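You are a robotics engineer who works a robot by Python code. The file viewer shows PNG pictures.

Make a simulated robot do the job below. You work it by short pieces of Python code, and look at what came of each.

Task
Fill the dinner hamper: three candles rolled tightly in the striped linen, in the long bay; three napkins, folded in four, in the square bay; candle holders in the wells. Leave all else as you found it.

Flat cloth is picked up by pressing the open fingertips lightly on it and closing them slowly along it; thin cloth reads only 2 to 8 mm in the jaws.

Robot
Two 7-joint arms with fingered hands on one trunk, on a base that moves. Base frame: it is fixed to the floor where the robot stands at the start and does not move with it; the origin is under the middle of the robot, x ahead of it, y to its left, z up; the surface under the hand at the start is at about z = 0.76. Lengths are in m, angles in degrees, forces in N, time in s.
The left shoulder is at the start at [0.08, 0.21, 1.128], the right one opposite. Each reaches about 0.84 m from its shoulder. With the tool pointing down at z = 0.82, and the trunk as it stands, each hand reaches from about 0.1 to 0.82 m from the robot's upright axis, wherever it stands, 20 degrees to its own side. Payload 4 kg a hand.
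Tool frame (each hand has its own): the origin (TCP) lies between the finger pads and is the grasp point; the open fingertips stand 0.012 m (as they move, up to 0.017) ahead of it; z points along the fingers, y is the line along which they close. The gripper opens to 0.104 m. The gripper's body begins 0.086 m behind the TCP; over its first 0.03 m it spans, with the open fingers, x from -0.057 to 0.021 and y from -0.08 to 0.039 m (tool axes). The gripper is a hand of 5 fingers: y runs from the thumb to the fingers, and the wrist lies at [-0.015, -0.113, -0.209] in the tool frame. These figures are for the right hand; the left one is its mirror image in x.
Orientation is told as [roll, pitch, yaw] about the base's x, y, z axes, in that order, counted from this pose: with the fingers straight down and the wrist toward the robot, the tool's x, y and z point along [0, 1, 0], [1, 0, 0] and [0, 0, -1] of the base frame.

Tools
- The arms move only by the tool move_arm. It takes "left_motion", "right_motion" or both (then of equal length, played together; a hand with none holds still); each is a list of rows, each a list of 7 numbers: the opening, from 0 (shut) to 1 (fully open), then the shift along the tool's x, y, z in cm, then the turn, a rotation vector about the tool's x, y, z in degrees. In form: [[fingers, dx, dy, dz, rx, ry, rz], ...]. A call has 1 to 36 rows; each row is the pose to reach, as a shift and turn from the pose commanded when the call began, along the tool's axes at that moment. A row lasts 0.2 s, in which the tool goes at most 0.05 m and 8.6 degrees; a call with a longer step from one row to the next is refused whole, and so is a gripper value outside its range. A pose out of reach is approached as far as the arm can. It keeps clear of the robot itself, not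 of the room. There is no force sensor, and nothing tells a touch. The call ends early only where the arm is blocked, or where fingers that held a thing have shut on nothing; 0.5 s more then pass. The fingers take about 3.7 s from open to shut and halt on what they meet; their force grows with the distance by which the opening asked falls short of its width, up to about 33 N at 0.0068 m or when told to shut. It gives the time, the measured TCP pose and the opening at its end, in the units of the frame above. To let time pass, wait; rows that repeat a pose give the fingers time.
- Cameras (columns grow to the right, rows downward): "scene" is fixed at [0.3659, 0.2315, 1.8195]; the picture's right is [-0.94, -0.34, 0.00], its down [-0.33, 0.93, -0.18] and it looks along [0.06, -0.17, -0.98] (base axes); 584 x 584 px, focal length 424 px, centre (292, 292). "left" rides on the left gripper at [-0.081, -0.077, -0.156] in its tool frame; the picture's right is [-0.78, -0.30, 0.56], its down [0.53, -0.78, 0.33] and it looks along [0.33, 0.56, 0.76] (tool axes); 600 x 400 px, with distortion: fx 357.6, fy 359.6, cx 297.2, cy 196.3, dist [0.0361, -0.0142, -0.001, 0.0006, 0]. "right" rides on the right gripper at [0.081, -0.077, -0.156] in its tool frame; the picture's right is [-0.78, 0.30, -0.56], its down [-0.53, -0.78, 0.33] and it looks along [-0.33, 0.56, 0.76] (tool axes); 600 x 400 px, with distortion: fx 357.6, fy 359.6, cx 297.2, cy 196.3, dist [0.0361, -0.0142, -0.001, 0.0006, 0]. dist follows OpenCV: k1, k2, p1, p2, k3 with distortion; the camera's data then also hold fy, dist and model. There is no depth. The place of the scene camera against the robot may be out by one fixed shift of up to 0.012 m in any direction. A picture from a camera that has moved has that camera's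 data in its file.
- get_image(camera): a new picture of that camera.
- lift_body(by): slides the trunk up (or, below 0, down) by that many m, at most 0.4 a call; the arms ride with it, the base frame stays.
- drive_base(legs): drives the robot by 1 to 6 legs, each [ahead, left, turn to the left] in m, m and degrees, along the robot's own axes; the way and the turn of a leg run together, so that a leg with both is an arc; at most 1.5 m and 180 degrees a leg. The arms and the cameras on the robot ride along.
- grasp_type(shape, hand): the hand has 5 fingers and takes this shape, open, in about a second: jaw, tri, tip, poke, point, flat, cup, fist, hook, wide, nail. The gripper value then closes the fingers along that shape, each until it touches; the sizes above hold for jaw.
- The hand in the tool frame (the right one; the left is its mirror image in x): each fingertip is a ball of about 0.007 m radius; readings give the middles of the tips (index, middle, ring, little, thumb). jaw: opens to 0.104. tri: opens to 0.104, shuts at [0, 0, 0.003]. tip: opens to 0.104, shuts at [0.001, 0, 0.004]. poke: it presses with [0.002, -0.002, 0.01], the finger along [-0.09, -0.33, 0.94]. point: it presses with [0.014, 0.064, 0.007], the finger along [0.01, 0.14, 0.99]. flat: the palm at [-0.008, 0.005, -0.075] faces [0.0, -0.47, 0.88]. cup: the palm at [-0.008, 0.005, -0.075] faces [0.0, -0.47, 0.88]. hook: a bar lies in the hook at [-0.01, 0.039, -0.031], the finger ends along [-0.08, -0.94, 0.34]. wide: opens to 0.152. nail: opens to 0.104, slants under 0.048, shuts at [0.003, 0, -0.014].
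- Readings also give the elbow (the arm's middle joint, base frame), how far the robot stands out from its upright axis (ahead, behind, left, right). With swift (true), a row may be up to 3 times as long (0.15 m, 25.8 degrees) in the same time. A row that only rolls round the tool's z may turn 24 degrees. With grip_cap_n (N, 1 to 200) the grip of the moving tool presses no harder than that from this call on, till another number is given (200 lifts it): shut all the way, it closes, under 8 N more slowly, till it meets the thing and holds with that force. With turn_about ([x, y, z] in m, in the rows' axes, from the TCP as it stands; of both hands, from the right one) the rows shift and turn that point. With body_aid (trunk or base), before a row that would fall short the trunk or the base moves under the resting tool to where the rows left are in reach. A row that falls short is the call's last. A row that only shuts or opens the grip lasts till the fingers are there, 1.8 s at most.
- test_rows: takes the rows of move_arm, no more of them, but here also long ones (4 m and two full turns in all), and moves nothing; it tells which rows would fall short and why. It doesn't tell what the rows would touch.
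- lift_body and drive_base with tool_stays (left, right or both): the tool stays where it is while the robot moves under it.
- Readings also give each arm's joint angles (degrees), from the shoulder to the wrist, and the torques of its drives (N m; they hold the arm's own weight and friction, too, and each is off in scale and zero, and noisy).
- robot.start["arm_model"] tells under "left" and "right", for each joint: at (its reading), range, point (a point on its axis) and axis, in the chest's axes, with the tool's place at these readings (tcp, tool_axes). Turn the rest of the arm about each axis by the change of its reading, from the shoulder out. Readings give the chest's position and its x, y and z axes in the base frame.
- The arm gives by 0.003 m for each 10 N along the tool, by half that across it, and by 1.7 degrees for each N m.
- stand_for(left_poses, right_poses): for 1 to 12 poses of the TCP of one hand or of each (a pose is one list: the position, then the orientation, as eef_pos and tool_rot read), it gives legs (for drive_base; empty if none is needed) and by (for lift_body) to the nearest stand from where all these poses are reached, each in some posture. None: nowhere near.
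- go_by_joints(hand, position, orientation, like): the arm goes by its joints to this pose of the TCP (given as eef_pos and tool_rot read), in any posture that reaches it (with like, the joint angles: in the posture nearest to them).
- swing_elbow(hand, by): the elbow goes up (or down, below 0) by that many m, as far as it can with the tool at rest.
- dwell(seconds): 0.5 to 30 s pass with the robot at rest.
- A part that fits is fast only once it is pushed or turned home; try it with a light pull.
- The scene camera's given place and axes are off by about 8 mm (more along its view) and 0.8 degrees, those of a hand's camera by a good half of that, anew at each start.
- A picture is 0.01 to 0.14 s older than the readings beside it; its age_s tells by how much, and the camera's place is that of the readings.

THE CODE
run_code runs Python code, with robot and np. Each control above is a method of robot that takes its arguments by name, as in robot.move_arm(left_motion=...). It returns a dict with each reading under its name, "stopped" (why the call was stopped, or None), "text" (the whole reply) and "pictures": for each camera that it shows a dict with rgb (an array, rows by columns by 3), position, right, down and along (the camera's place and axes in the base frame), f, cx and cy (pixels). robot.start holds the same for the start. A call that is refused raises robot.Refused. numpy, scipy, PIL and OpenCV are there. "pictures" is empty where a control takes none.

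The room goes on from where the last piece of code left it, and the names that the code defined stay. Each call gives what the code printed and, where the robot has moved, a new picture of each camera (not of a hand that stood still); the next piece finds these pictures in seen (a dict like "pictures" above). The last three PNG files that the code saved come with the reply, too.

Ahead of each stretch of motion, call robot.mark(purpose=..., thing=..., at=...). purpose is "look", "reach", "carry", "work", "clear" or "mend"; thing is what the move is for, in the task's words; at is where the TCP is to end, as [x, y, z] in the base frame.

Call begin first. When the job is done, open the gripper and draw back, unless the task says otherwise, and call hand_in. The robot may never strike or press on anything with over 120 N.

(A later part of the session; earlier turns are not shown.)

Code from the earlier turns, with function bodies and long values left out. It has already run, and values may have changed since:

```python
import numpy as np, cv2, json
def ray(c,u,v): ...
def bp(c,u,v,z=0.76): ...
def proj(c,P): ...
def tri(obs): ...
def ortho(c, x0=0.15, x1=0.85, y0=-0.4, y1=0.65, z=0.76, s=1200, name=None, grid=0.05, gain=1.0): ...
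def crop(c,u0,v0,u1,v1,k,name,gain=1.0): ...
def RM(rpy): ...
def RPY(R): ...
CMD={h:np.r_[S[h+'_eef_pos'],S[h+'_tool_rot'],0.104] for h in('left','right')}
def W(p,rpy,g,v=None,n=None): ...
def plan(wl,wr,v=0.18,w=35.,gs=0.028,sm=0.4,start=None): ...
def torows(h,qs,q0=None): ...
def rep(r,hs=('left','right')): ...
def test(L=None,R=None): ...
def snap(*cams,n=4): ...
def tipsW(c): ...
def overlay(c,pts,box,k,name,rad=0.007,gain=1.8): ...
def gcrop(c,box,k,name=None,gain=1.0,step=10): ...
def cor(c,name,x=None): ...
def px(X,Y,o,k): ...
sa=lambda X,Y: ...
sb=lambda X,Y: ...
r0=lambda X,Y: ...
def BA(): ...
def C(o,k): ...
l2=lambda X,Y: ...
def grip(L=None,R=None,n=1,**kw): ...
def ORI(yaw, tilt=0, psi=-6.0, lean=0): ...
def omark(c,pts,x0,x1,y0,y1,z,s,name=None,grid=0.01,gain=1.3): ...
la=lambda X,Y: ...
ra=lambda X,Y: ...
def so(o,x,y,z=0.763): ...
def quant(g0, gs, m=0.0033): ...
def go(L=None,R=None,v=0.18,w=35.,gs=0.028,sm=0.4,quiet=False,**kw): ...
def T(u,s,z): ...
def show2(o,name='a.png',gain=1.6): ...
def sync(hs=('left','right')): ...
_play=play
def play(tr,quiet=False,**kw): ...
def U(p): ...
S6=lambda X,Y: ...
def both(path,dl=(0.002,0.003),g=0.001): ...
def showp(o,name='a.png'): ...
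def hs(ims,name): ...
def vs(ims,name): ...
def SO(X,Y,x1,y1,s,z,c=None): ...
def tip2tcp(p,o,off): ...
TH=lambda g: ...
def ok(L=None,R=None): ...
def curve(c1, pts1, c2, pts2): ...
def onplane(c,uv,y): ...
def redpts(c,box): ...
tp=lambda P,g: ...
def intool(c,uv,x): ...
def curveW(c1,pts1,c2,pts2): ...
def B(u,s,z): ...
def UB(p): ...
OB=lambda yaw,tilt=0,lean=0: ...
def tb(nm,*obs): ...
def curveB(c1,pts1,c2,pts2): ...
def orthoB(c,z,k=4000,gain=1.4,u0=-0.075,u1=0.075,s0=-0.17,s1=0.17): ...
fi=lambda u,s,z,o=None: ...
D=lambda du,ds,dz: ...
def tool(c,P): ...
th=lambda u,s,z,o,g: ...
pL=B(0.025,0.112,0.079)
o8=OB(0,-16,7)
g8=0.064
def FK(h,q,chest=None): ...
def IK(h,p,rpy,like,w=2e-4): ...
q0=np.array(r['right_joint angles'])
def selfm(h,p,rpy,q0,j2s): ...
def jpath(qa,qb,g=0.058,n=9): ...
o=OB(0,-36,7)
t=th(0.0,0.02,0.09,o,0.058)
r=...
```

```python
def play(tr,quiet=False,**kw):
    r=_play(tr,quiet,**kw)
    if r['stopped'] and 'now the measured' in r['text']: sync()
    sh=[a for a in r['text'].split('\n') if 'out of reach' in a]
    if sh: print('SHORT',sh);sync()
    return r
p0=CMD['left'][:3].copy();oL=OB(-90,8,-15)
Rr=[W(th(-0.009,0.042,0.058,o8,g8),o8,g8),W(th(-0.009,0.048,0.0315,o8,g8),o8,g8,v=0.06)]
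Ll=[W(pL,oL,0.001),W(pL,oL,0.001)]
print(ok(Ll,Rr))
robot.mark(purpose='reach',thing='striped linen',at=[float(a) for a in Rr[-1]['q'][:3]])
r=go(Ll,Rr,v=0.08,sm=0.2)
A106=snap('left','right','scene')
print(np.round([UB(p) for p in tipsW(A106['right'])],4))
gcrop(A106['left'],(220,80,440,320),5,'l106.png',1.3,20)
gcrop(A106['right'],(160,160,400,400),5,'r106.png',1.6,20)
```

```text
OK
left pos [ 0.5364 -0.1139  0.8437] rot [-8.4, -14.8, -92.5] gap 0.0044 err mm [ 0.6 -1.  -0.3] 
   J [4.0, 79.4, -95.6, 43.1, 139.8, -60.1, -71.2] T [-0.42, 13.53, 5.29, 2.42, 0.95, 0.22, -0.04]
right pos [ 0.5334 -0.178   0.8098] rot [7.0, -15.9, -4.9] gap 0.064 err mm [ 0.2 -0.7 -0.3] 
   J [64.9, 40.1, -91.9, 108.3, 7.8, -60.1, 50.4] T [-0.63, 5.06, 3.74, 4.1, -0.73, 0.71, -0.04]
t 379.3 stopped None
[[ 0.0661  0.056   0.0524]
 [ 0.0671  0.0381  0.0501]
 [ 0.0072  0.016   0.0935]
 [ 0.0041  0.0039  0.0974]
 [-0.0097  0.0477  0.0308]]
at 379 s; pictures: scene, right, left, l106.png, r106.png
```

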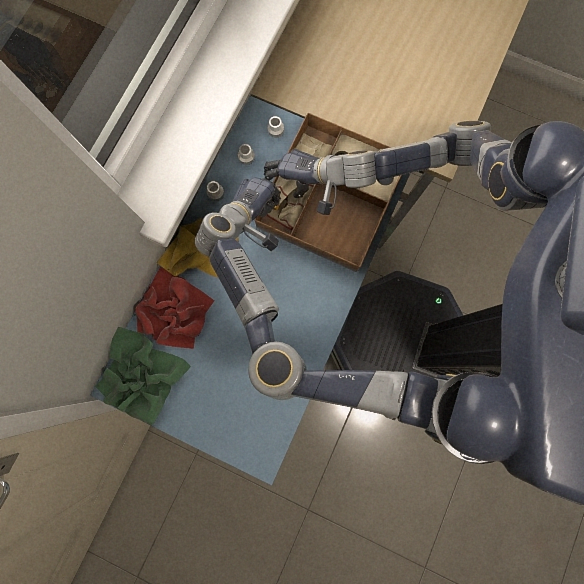

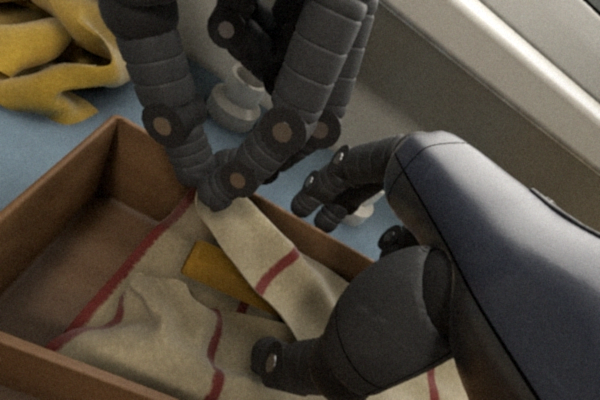

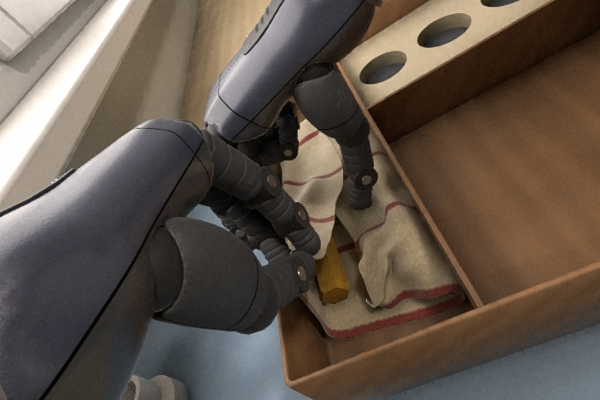

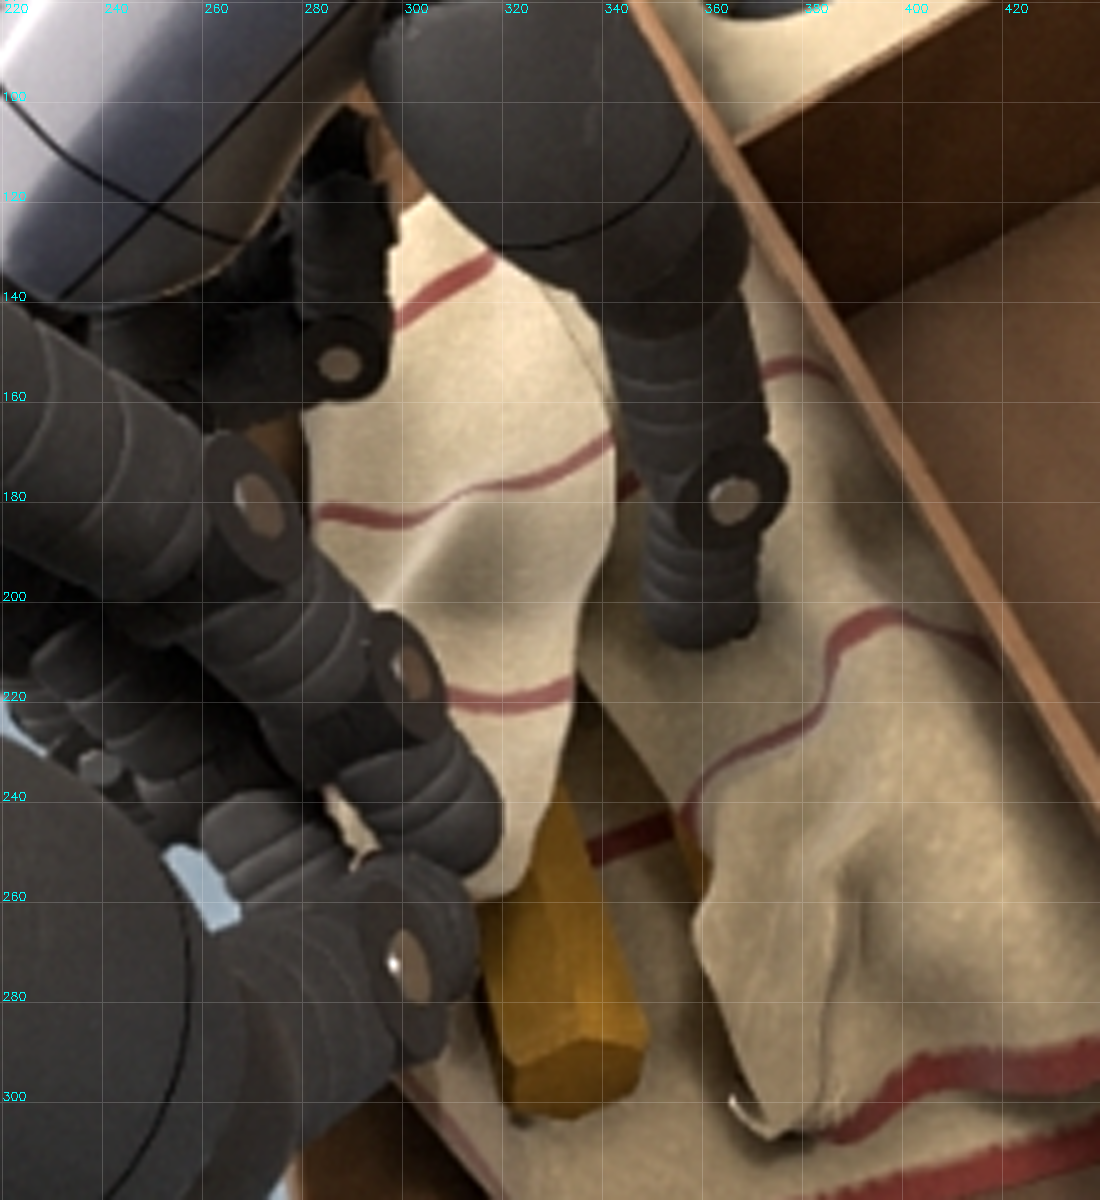

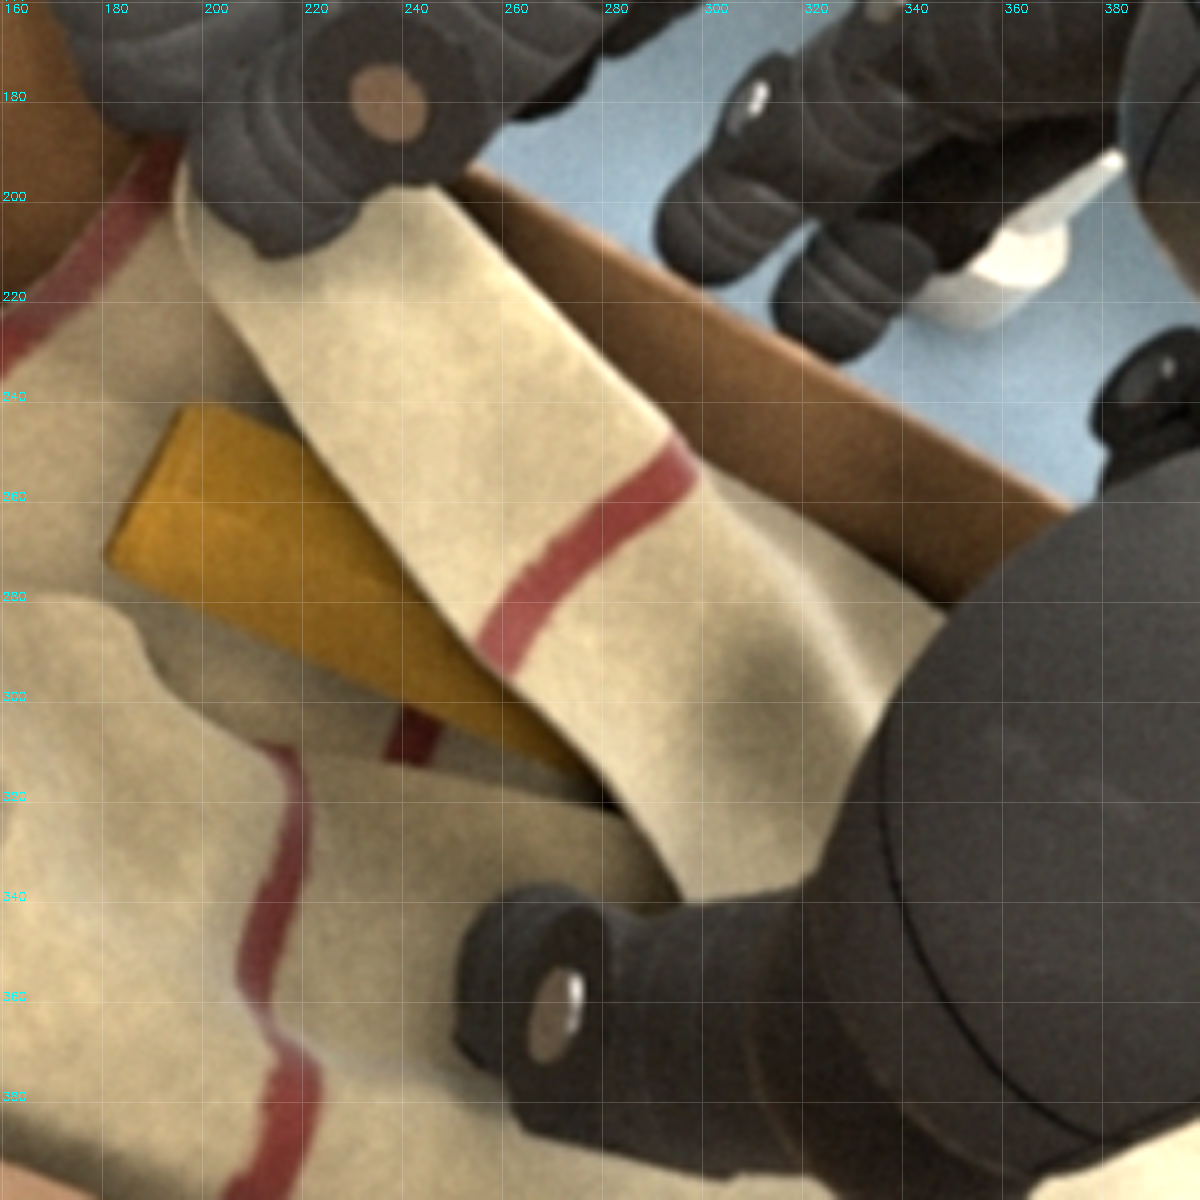

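```python
cl,cr=A106['left'],A106['right']
tb('s2 edge',(cl,334,217),(cr,258,292))
tb('thumb IP',(cl,366.5,179),(cr,270.5,362.5))
Rr=[W(th(-0.002,0.057,0.0300,o8,0.058),o8,0.058,n=2),W(th(0.014,0.057,0.0295,o8,0.042),o8,0.042,n=4),W(th(0.026,0.054,0.033,o8,0.030),o8,0.030,n=3),W(th(0.031,0.044,0.048,o8,0.028),o8,0.028,n=3)]
print(ok(None,Rr))
robot.mark(purpose='reach',thing='striped linen',at=[float(a) for a in Rr[-1]['q'][:3]])
r=go(None,Rr,v=0.05,sm=0.2)
A107=snap('left','right','scene')
print(np.round([UB(p) for p in tipsW(A107['right'])],4))
gcrop(A107['left'],(220,80,440,320),5,'l107.png',1.3,20)
gcrop(A107['right'],(140,180,400,400),5,'r107.png',1.6,20)
```

```text
s2 edge [0.0078 0.06   0.04  ] [0.0027 0.0027]
thumb IP [-0.0238  0.0488  0.0469] [0.003 0.003]
OK
right pos [ 0.5553 -0.184   0.8217] rot [7.0, -15.9, -4.9] gap 0.0291 err mm [-0.2 -0.9  0. ] 
   J [60.2, 43.8, -87.0, 105.0, 12.0, -60.0, 49.9] T [-0.79, 6.39, 4.19, 3.98, -0.6, 0.76, -0.11]
t 382.3 stopped None
[[ 0.071   0.0518  0.0601]
 [ 0.0714  0.0341  0.0572]
 [ 0.0293  0.0119  0.1037]
 [ 0.0274 -0.0017  0.1086]
 [ 0.0301  0.0432  0.0476]]
at 382 s; pictures: scene, right, l107.png, r107.png
```

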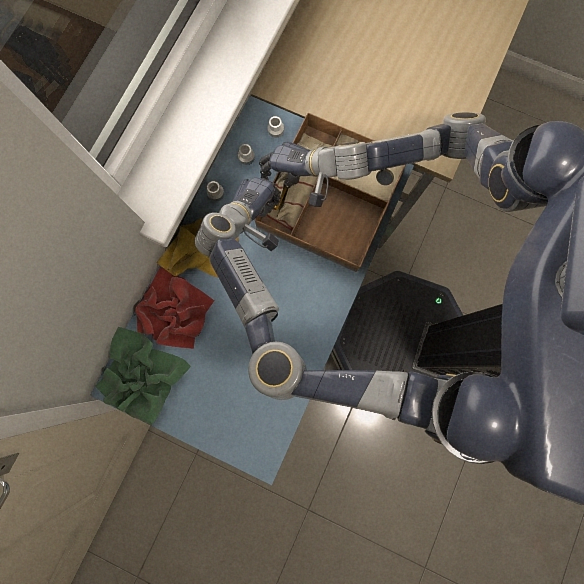

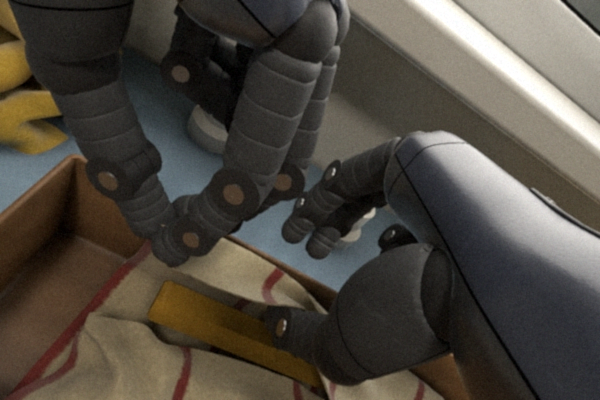

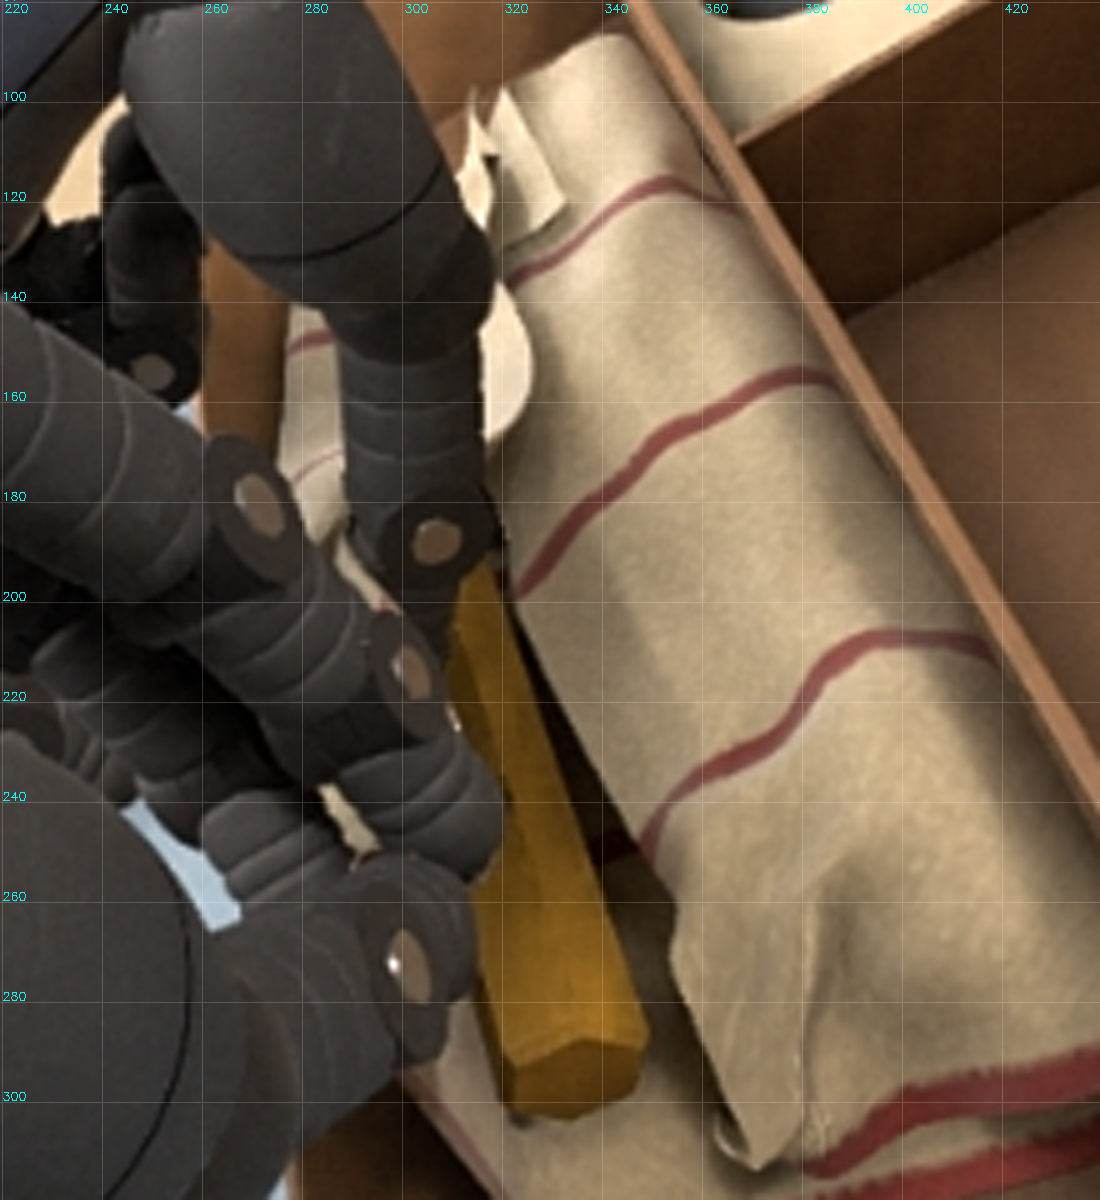

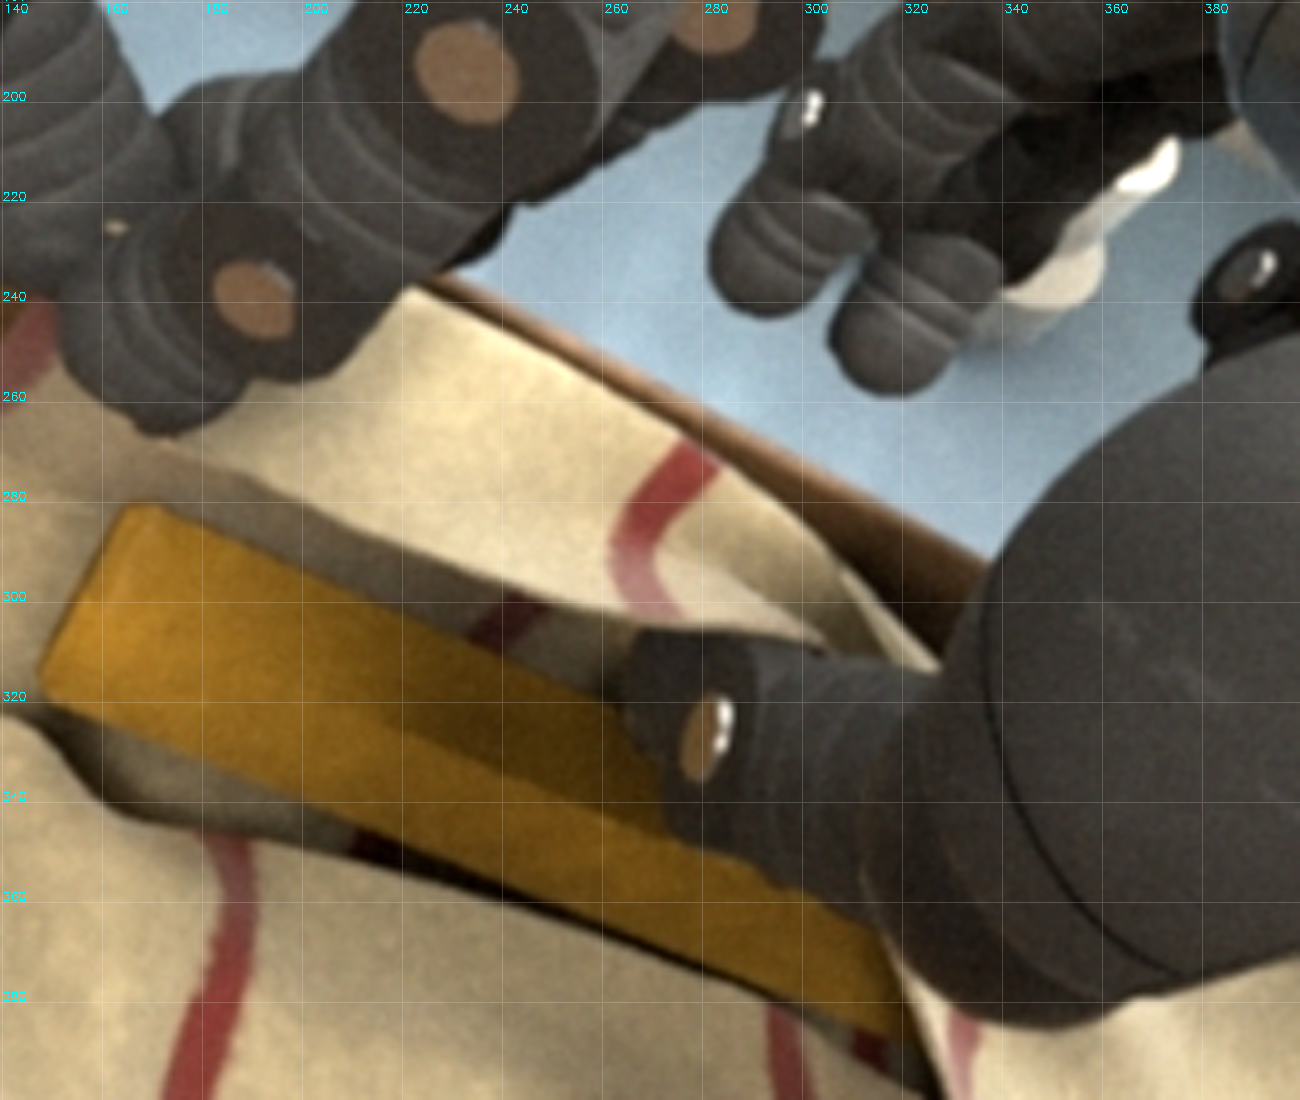

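```python
o9=OB(0,-16,4)
Rr=[W(th(0.031,0.030,0.061,o8,0.028),o8,0.028,n=3),W(th(0.032,0.006,0.067,o9,0.026),o9,0.026,n=3)]
print(ok(None,Rr))
robot.mark(purpose='reach',thing='striped linen',at=[float(a) for a in Rr[-1]['q'][:3]])
r=go(None,Rr,v=0.05,sm=0.2)
A108=snap('left','right','scene')
print(np.round([UB(p) for p in tipsW(A108['right'])],4))
gcrop(A108['left'],(220,80,400,260),6,'l108.png',1.3,20)
gcrop(A108['right'],(140,180,400,400),5,'r108.png',1.6,20)
```

```text
OK
right pos [ 0.5523 -0.2219  0.84  ] rot [4.1, -16.0, -4.9] gap 0.0263 err mm [-0.1 -1.  -0.4] 
   J [64.5, 48.0, -86.5, 107.1, 16.5, -61.4, 46.6] T [-0.56, 6.38, 4.57, 3.23, -0.65, 0.64, 0.01]
t 384.2 stopped None
[[ 0.0675  0.0126  0.0773]
 [ 0.0695 -0.0051  0.0768]
 [ 0.0278 -0.0232  0.1265]
 [ 0.0255 -0.0353  0.131 ]
 [ 0.0358  0.0054  0.0687]]
at 384 s; pictures: scene, right, l108.png, r108.png
```

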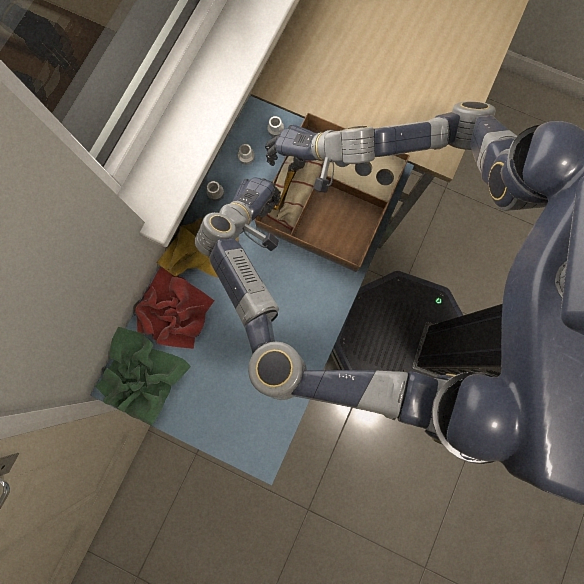

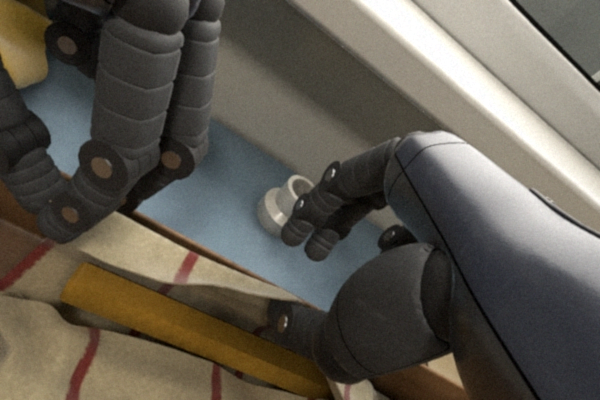

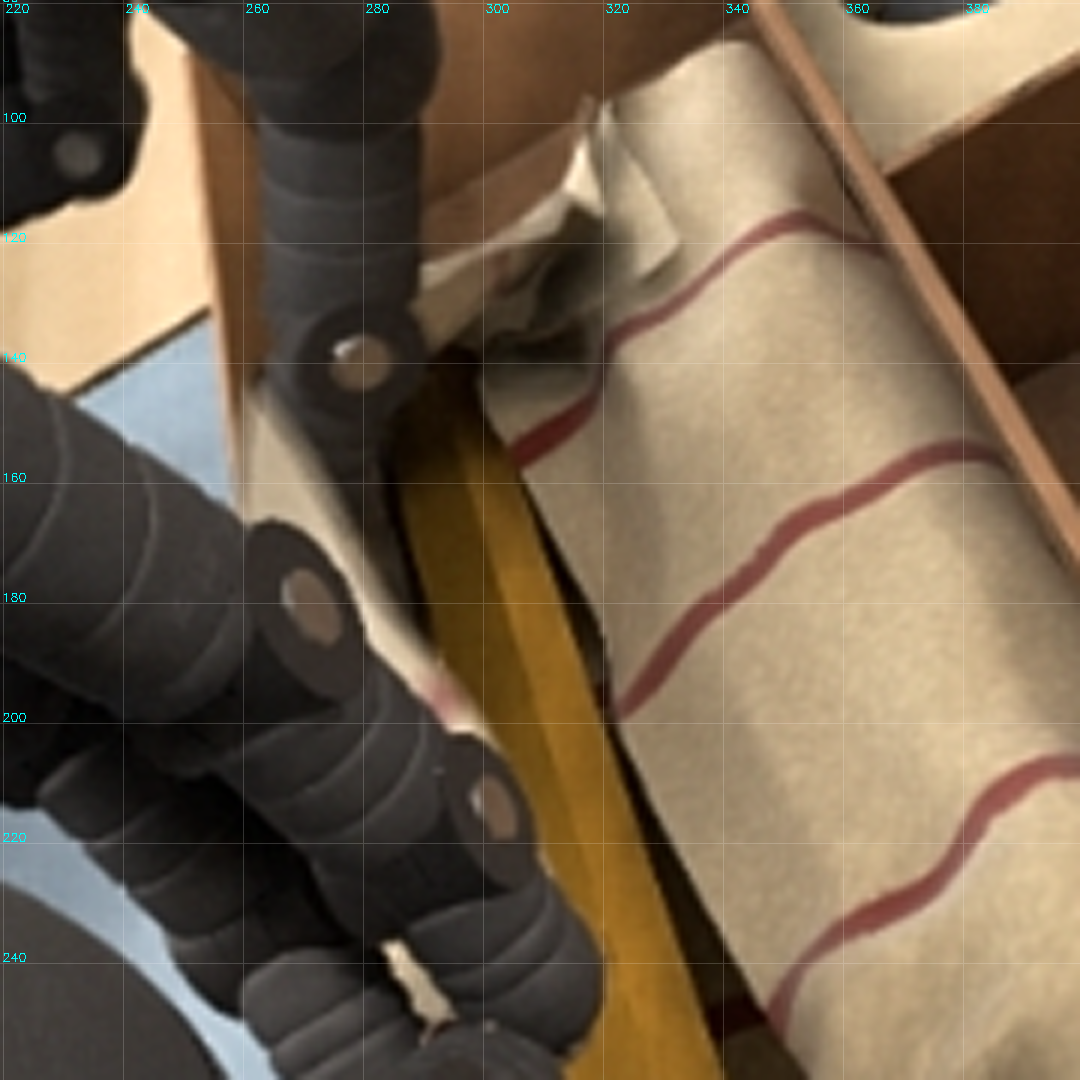

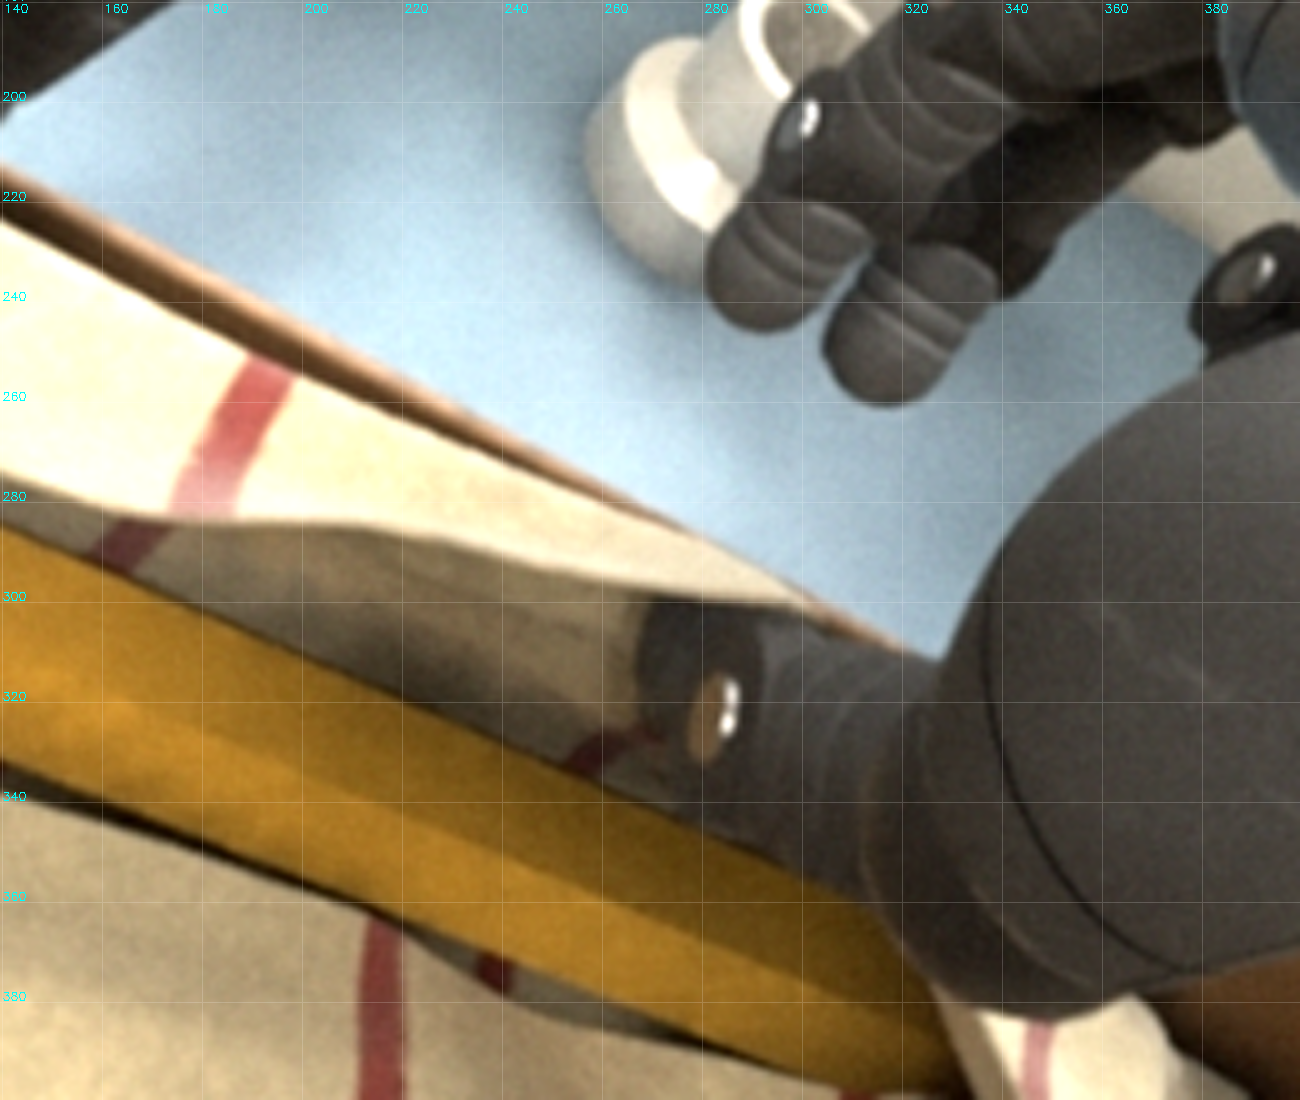

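```python
o9=OB(0,-16,2)
Rr=[W(th(0.031,-0.032,0.066,o9,0.026),o9,0.026,n=5)]
print(ok(None,Rr))
robot.mark(purpose='reach',thing='striped linen',at=[float(a) for a in Rr[-1]['q'][:3]])
r=go(None,Rr,v=0.05,sm=0.2)
A109=snap('left','right','scene')
print(np.round([UB(p) for p in tipsW(A109['right'])],4))
gcrop(A109['left'],(220,60,400,240),6,'l109.png',1.3,20)
gcrop(A109['right'],(140,180,400,400),5,'r109.png',1.6,20)
```

```text
OK
right pos [ 0.5481 -0.2585  0.8393] rot [2.0, -15.8, -4.6] gap 0.0273 err mm [-0.2  0.  -0.1] 
   J [70.0, 49.5, -87.3, 107.0, 19.9, -59.3, 41.6] T [-0.68, 6.57, 4.65, 3.38, -0.57, 0.74, -0.06]
t 386.4 stopped None
[[ 0.0689 -0.0228  0.0761]
 [ 0.0697 -0.0406  0.0755]
 [ 0.0282 -0.0591  0.1247]
 [ 0.025  -0.0702  0.1304]
 [ 0.0297 -0.0318  0.0659]]
at 386 s; pictures: scene, right, l109.png, r109.png
```

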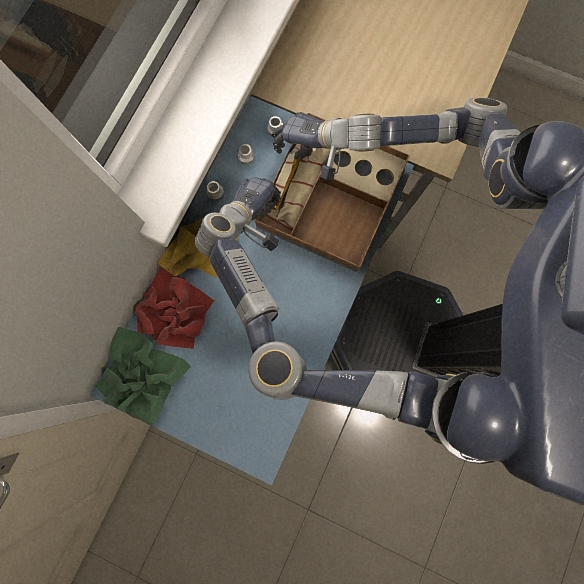

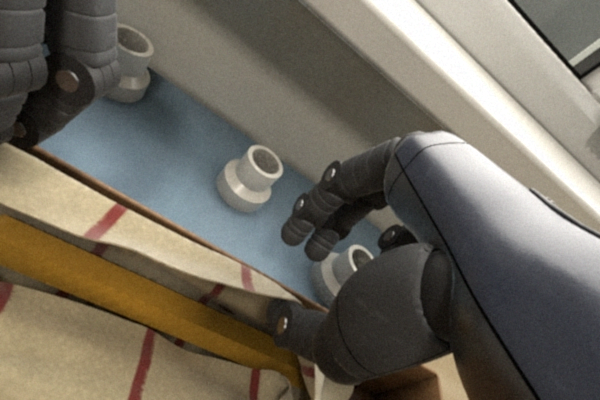

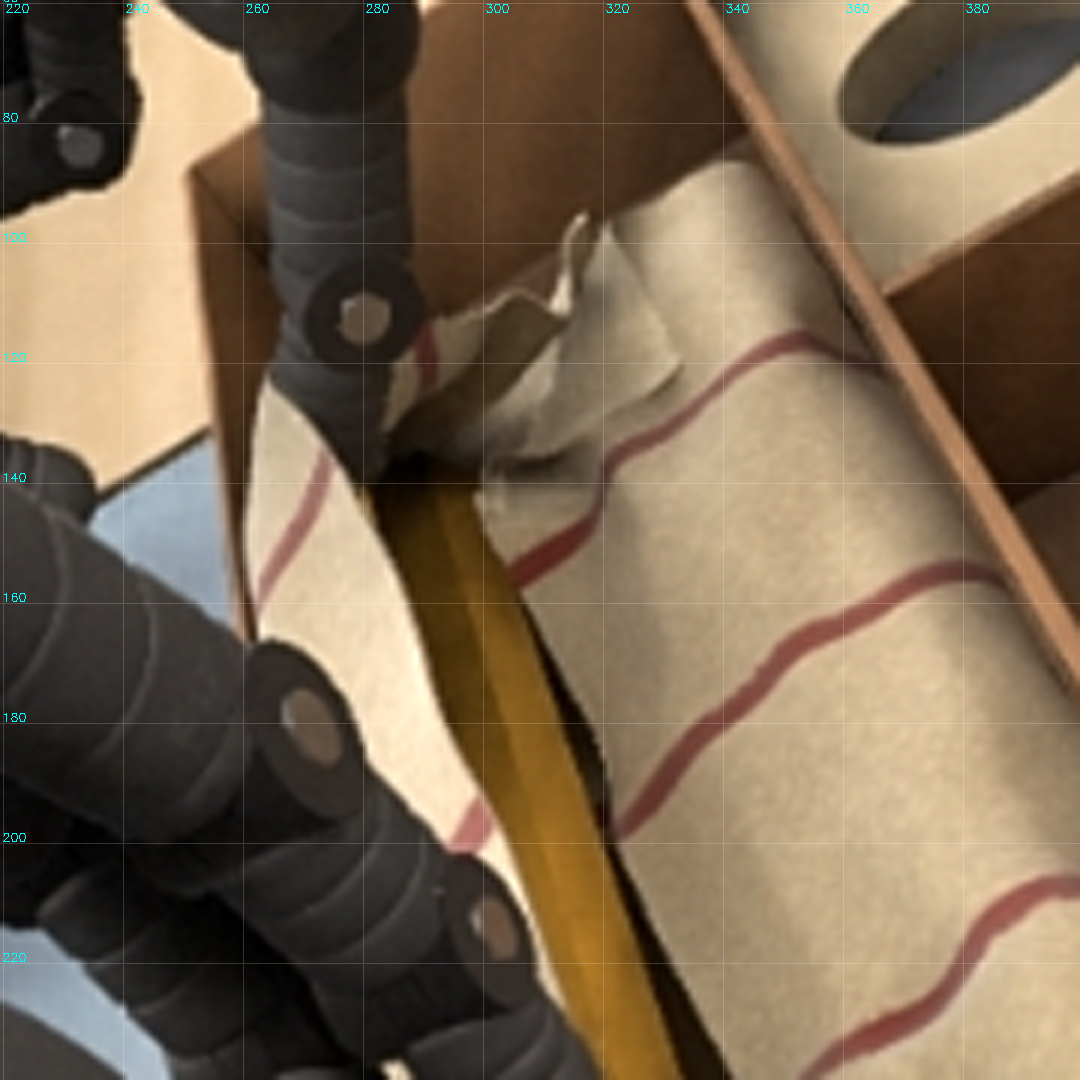

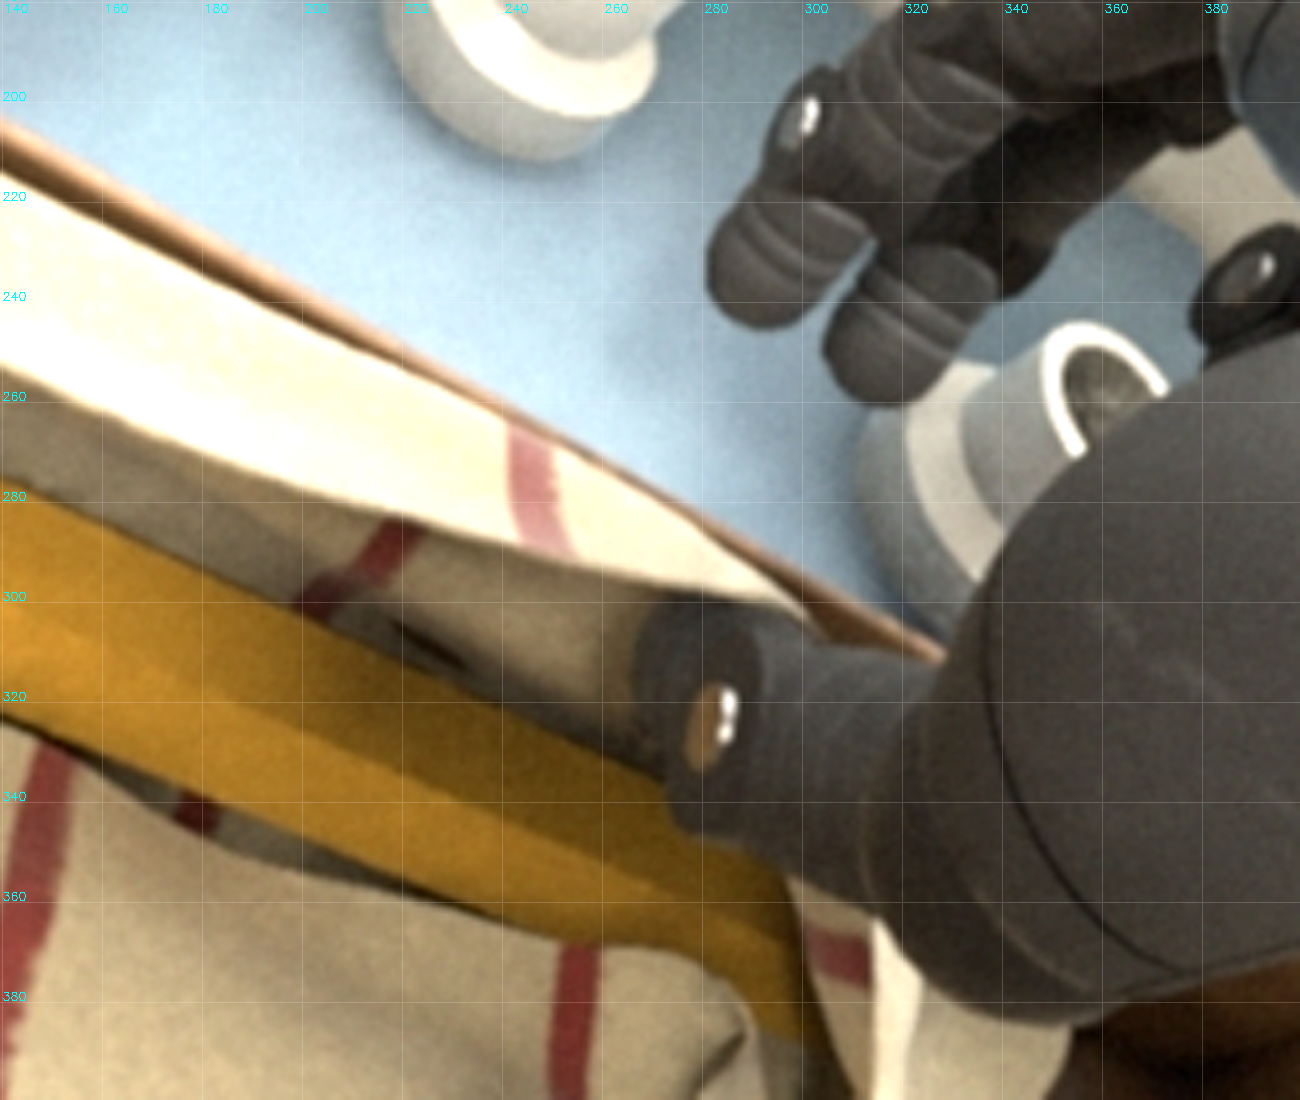

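```python
Rr=[W(th(0.030,-0.057,0.0655,o9,0.026),o9,0.026,n=3)]
robot.mark(purpose='reach',thing='striped linen',at=[float(a) for a in Rr[-1]['q'][:3]])
r=go(None,Rr,v=0.05,sm=0.2)
A110=snap('left','right','scene')
print(np.round([UB(p) for p in tipsW(A110['right'])],4))
gcrop(A110['left'],(240,70,340,170),10,'l110.png',1.3,20)
gcrop(A110['right'],(180,220,380,400),6,'r110.png',1.6,20)
```

```text
right pos [ 0.545  -0.2838  0.8388] rot [2.0, -15.8, -4.6] gap 0.0273 err mm [-0.3 -0.4 -0.1] 
   J [74.4, 51.5, -88.3, 106.4, 24.0, -56.1, 38.8] T [-0.83, 6.93, 4.62, 3.24, -0.49, 0.72, 0.02]
t 387.5 stopped None
[[ 0.0679 -0.0483  0.0756]
 [ 0.0687 -0.0661  0.075 ]
 [ 0.0272 -0.0846  0.1242]
 [ 0.0239 -0.0956  0.1299]
 [ 0.0286 -0.0573  0.0654]]
at 388 s; pictures: scene, right, l110.png, r110.png
```

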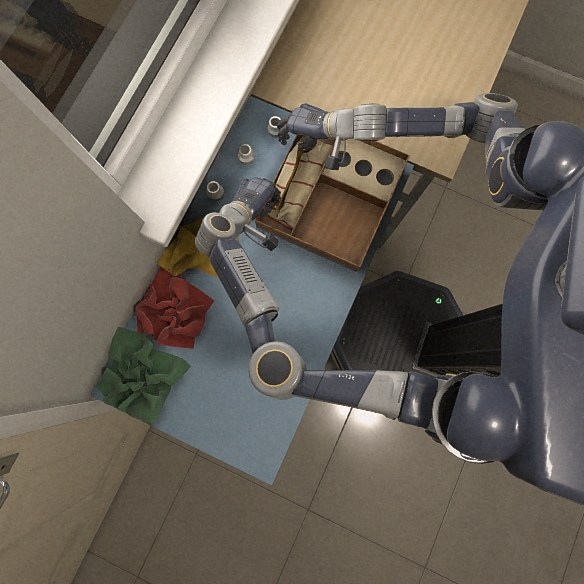

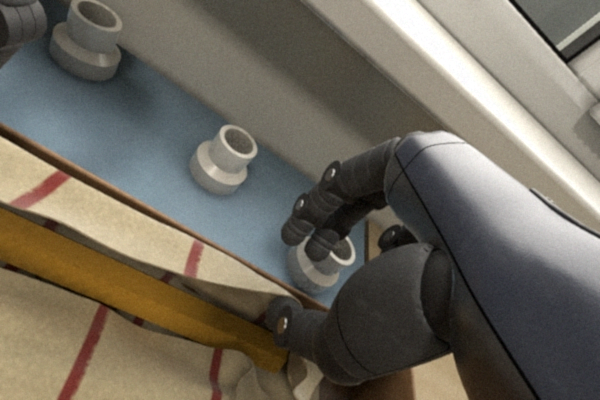

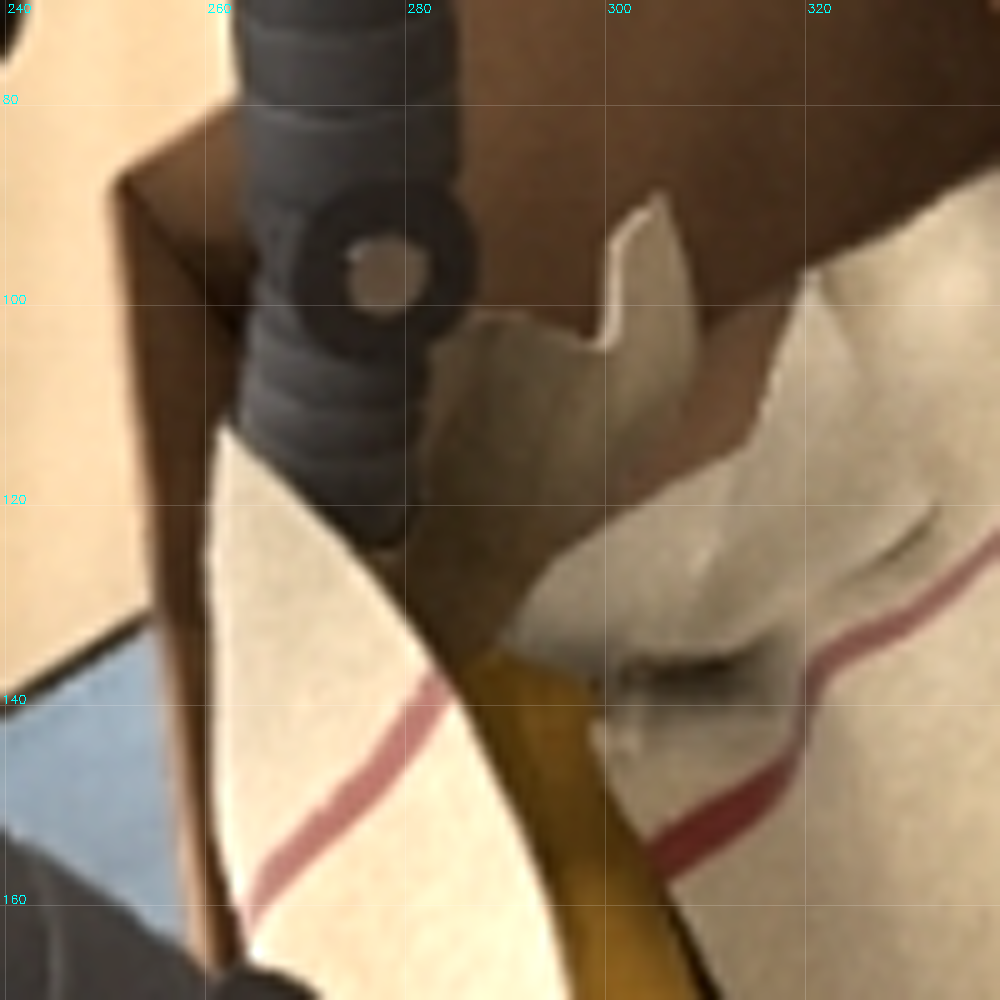

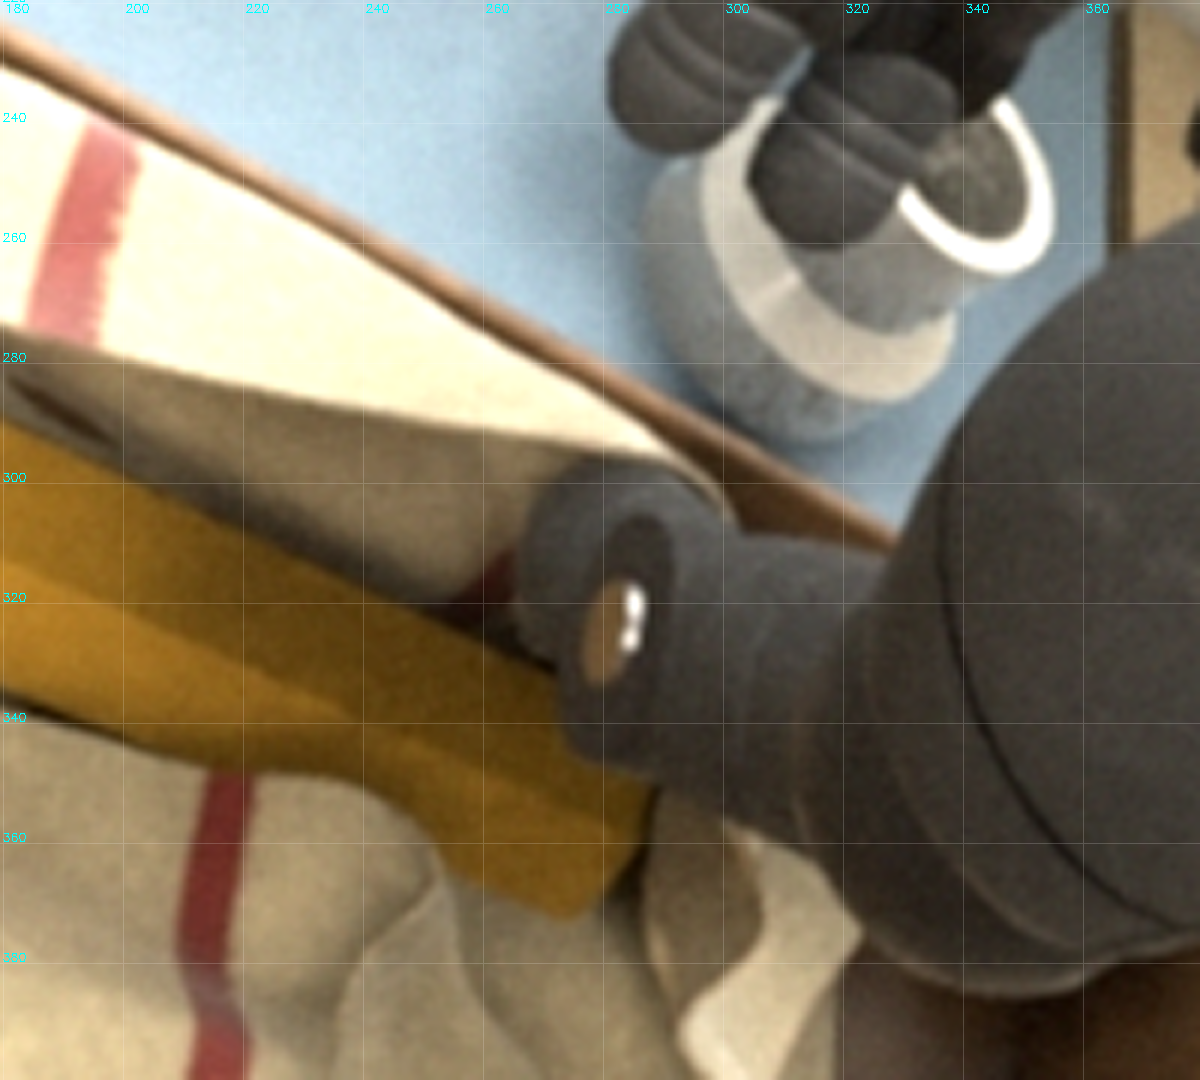

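```python
Rr=[W(th(0.029,-0.050,0.0625,o9,0.026),o9,0.026,n=1),W(th(0.031,-0.034,0.0615,o9,0.026),o9,0.026,n=3)]
robot.mark(purpose='reach',thing='striped linen',at=[float(a) for a in Rr[-1]['q'][:3]])
r=go(None,Rr,v=0.05,sm=0.2)
A111=snap('left','right','scene')
print(np.round([UB(p) for p in tipsW(A111['right'])],4))
gcrop(A111['left'],(240,80,340,180),10,'l111.png',1.3,20)
gcrop(A111['right'],(180,220,380,400),6,'r111.png',1.6,20)
```

```text
right pos [ 0.548  -0.2604  0.8349] rot [2.0, -15.8, -4.6] gap 0.0273 err mm [-0.1  0.1  0. ] 
   J [70.6, 49.4, -88.0, 106.6, 19.8, -58.5, 41.6] T [-0.83, 6.3, 4.62, 2.98, -0.6, 0.7, 0.04]
t 388.8 stopped None
[[ 0.069  -0.0247  0.0717]
 [ 0.0698 -0.0425  0.0711]
 [ 0.0283 -0.061   0.1203]
 [ 0.025  -0.0721  0.126 ]
 [ 0.0297 -0.0337  0.0615]]
at 389 s; pictures: scene, right, l111.png, r111.png
```

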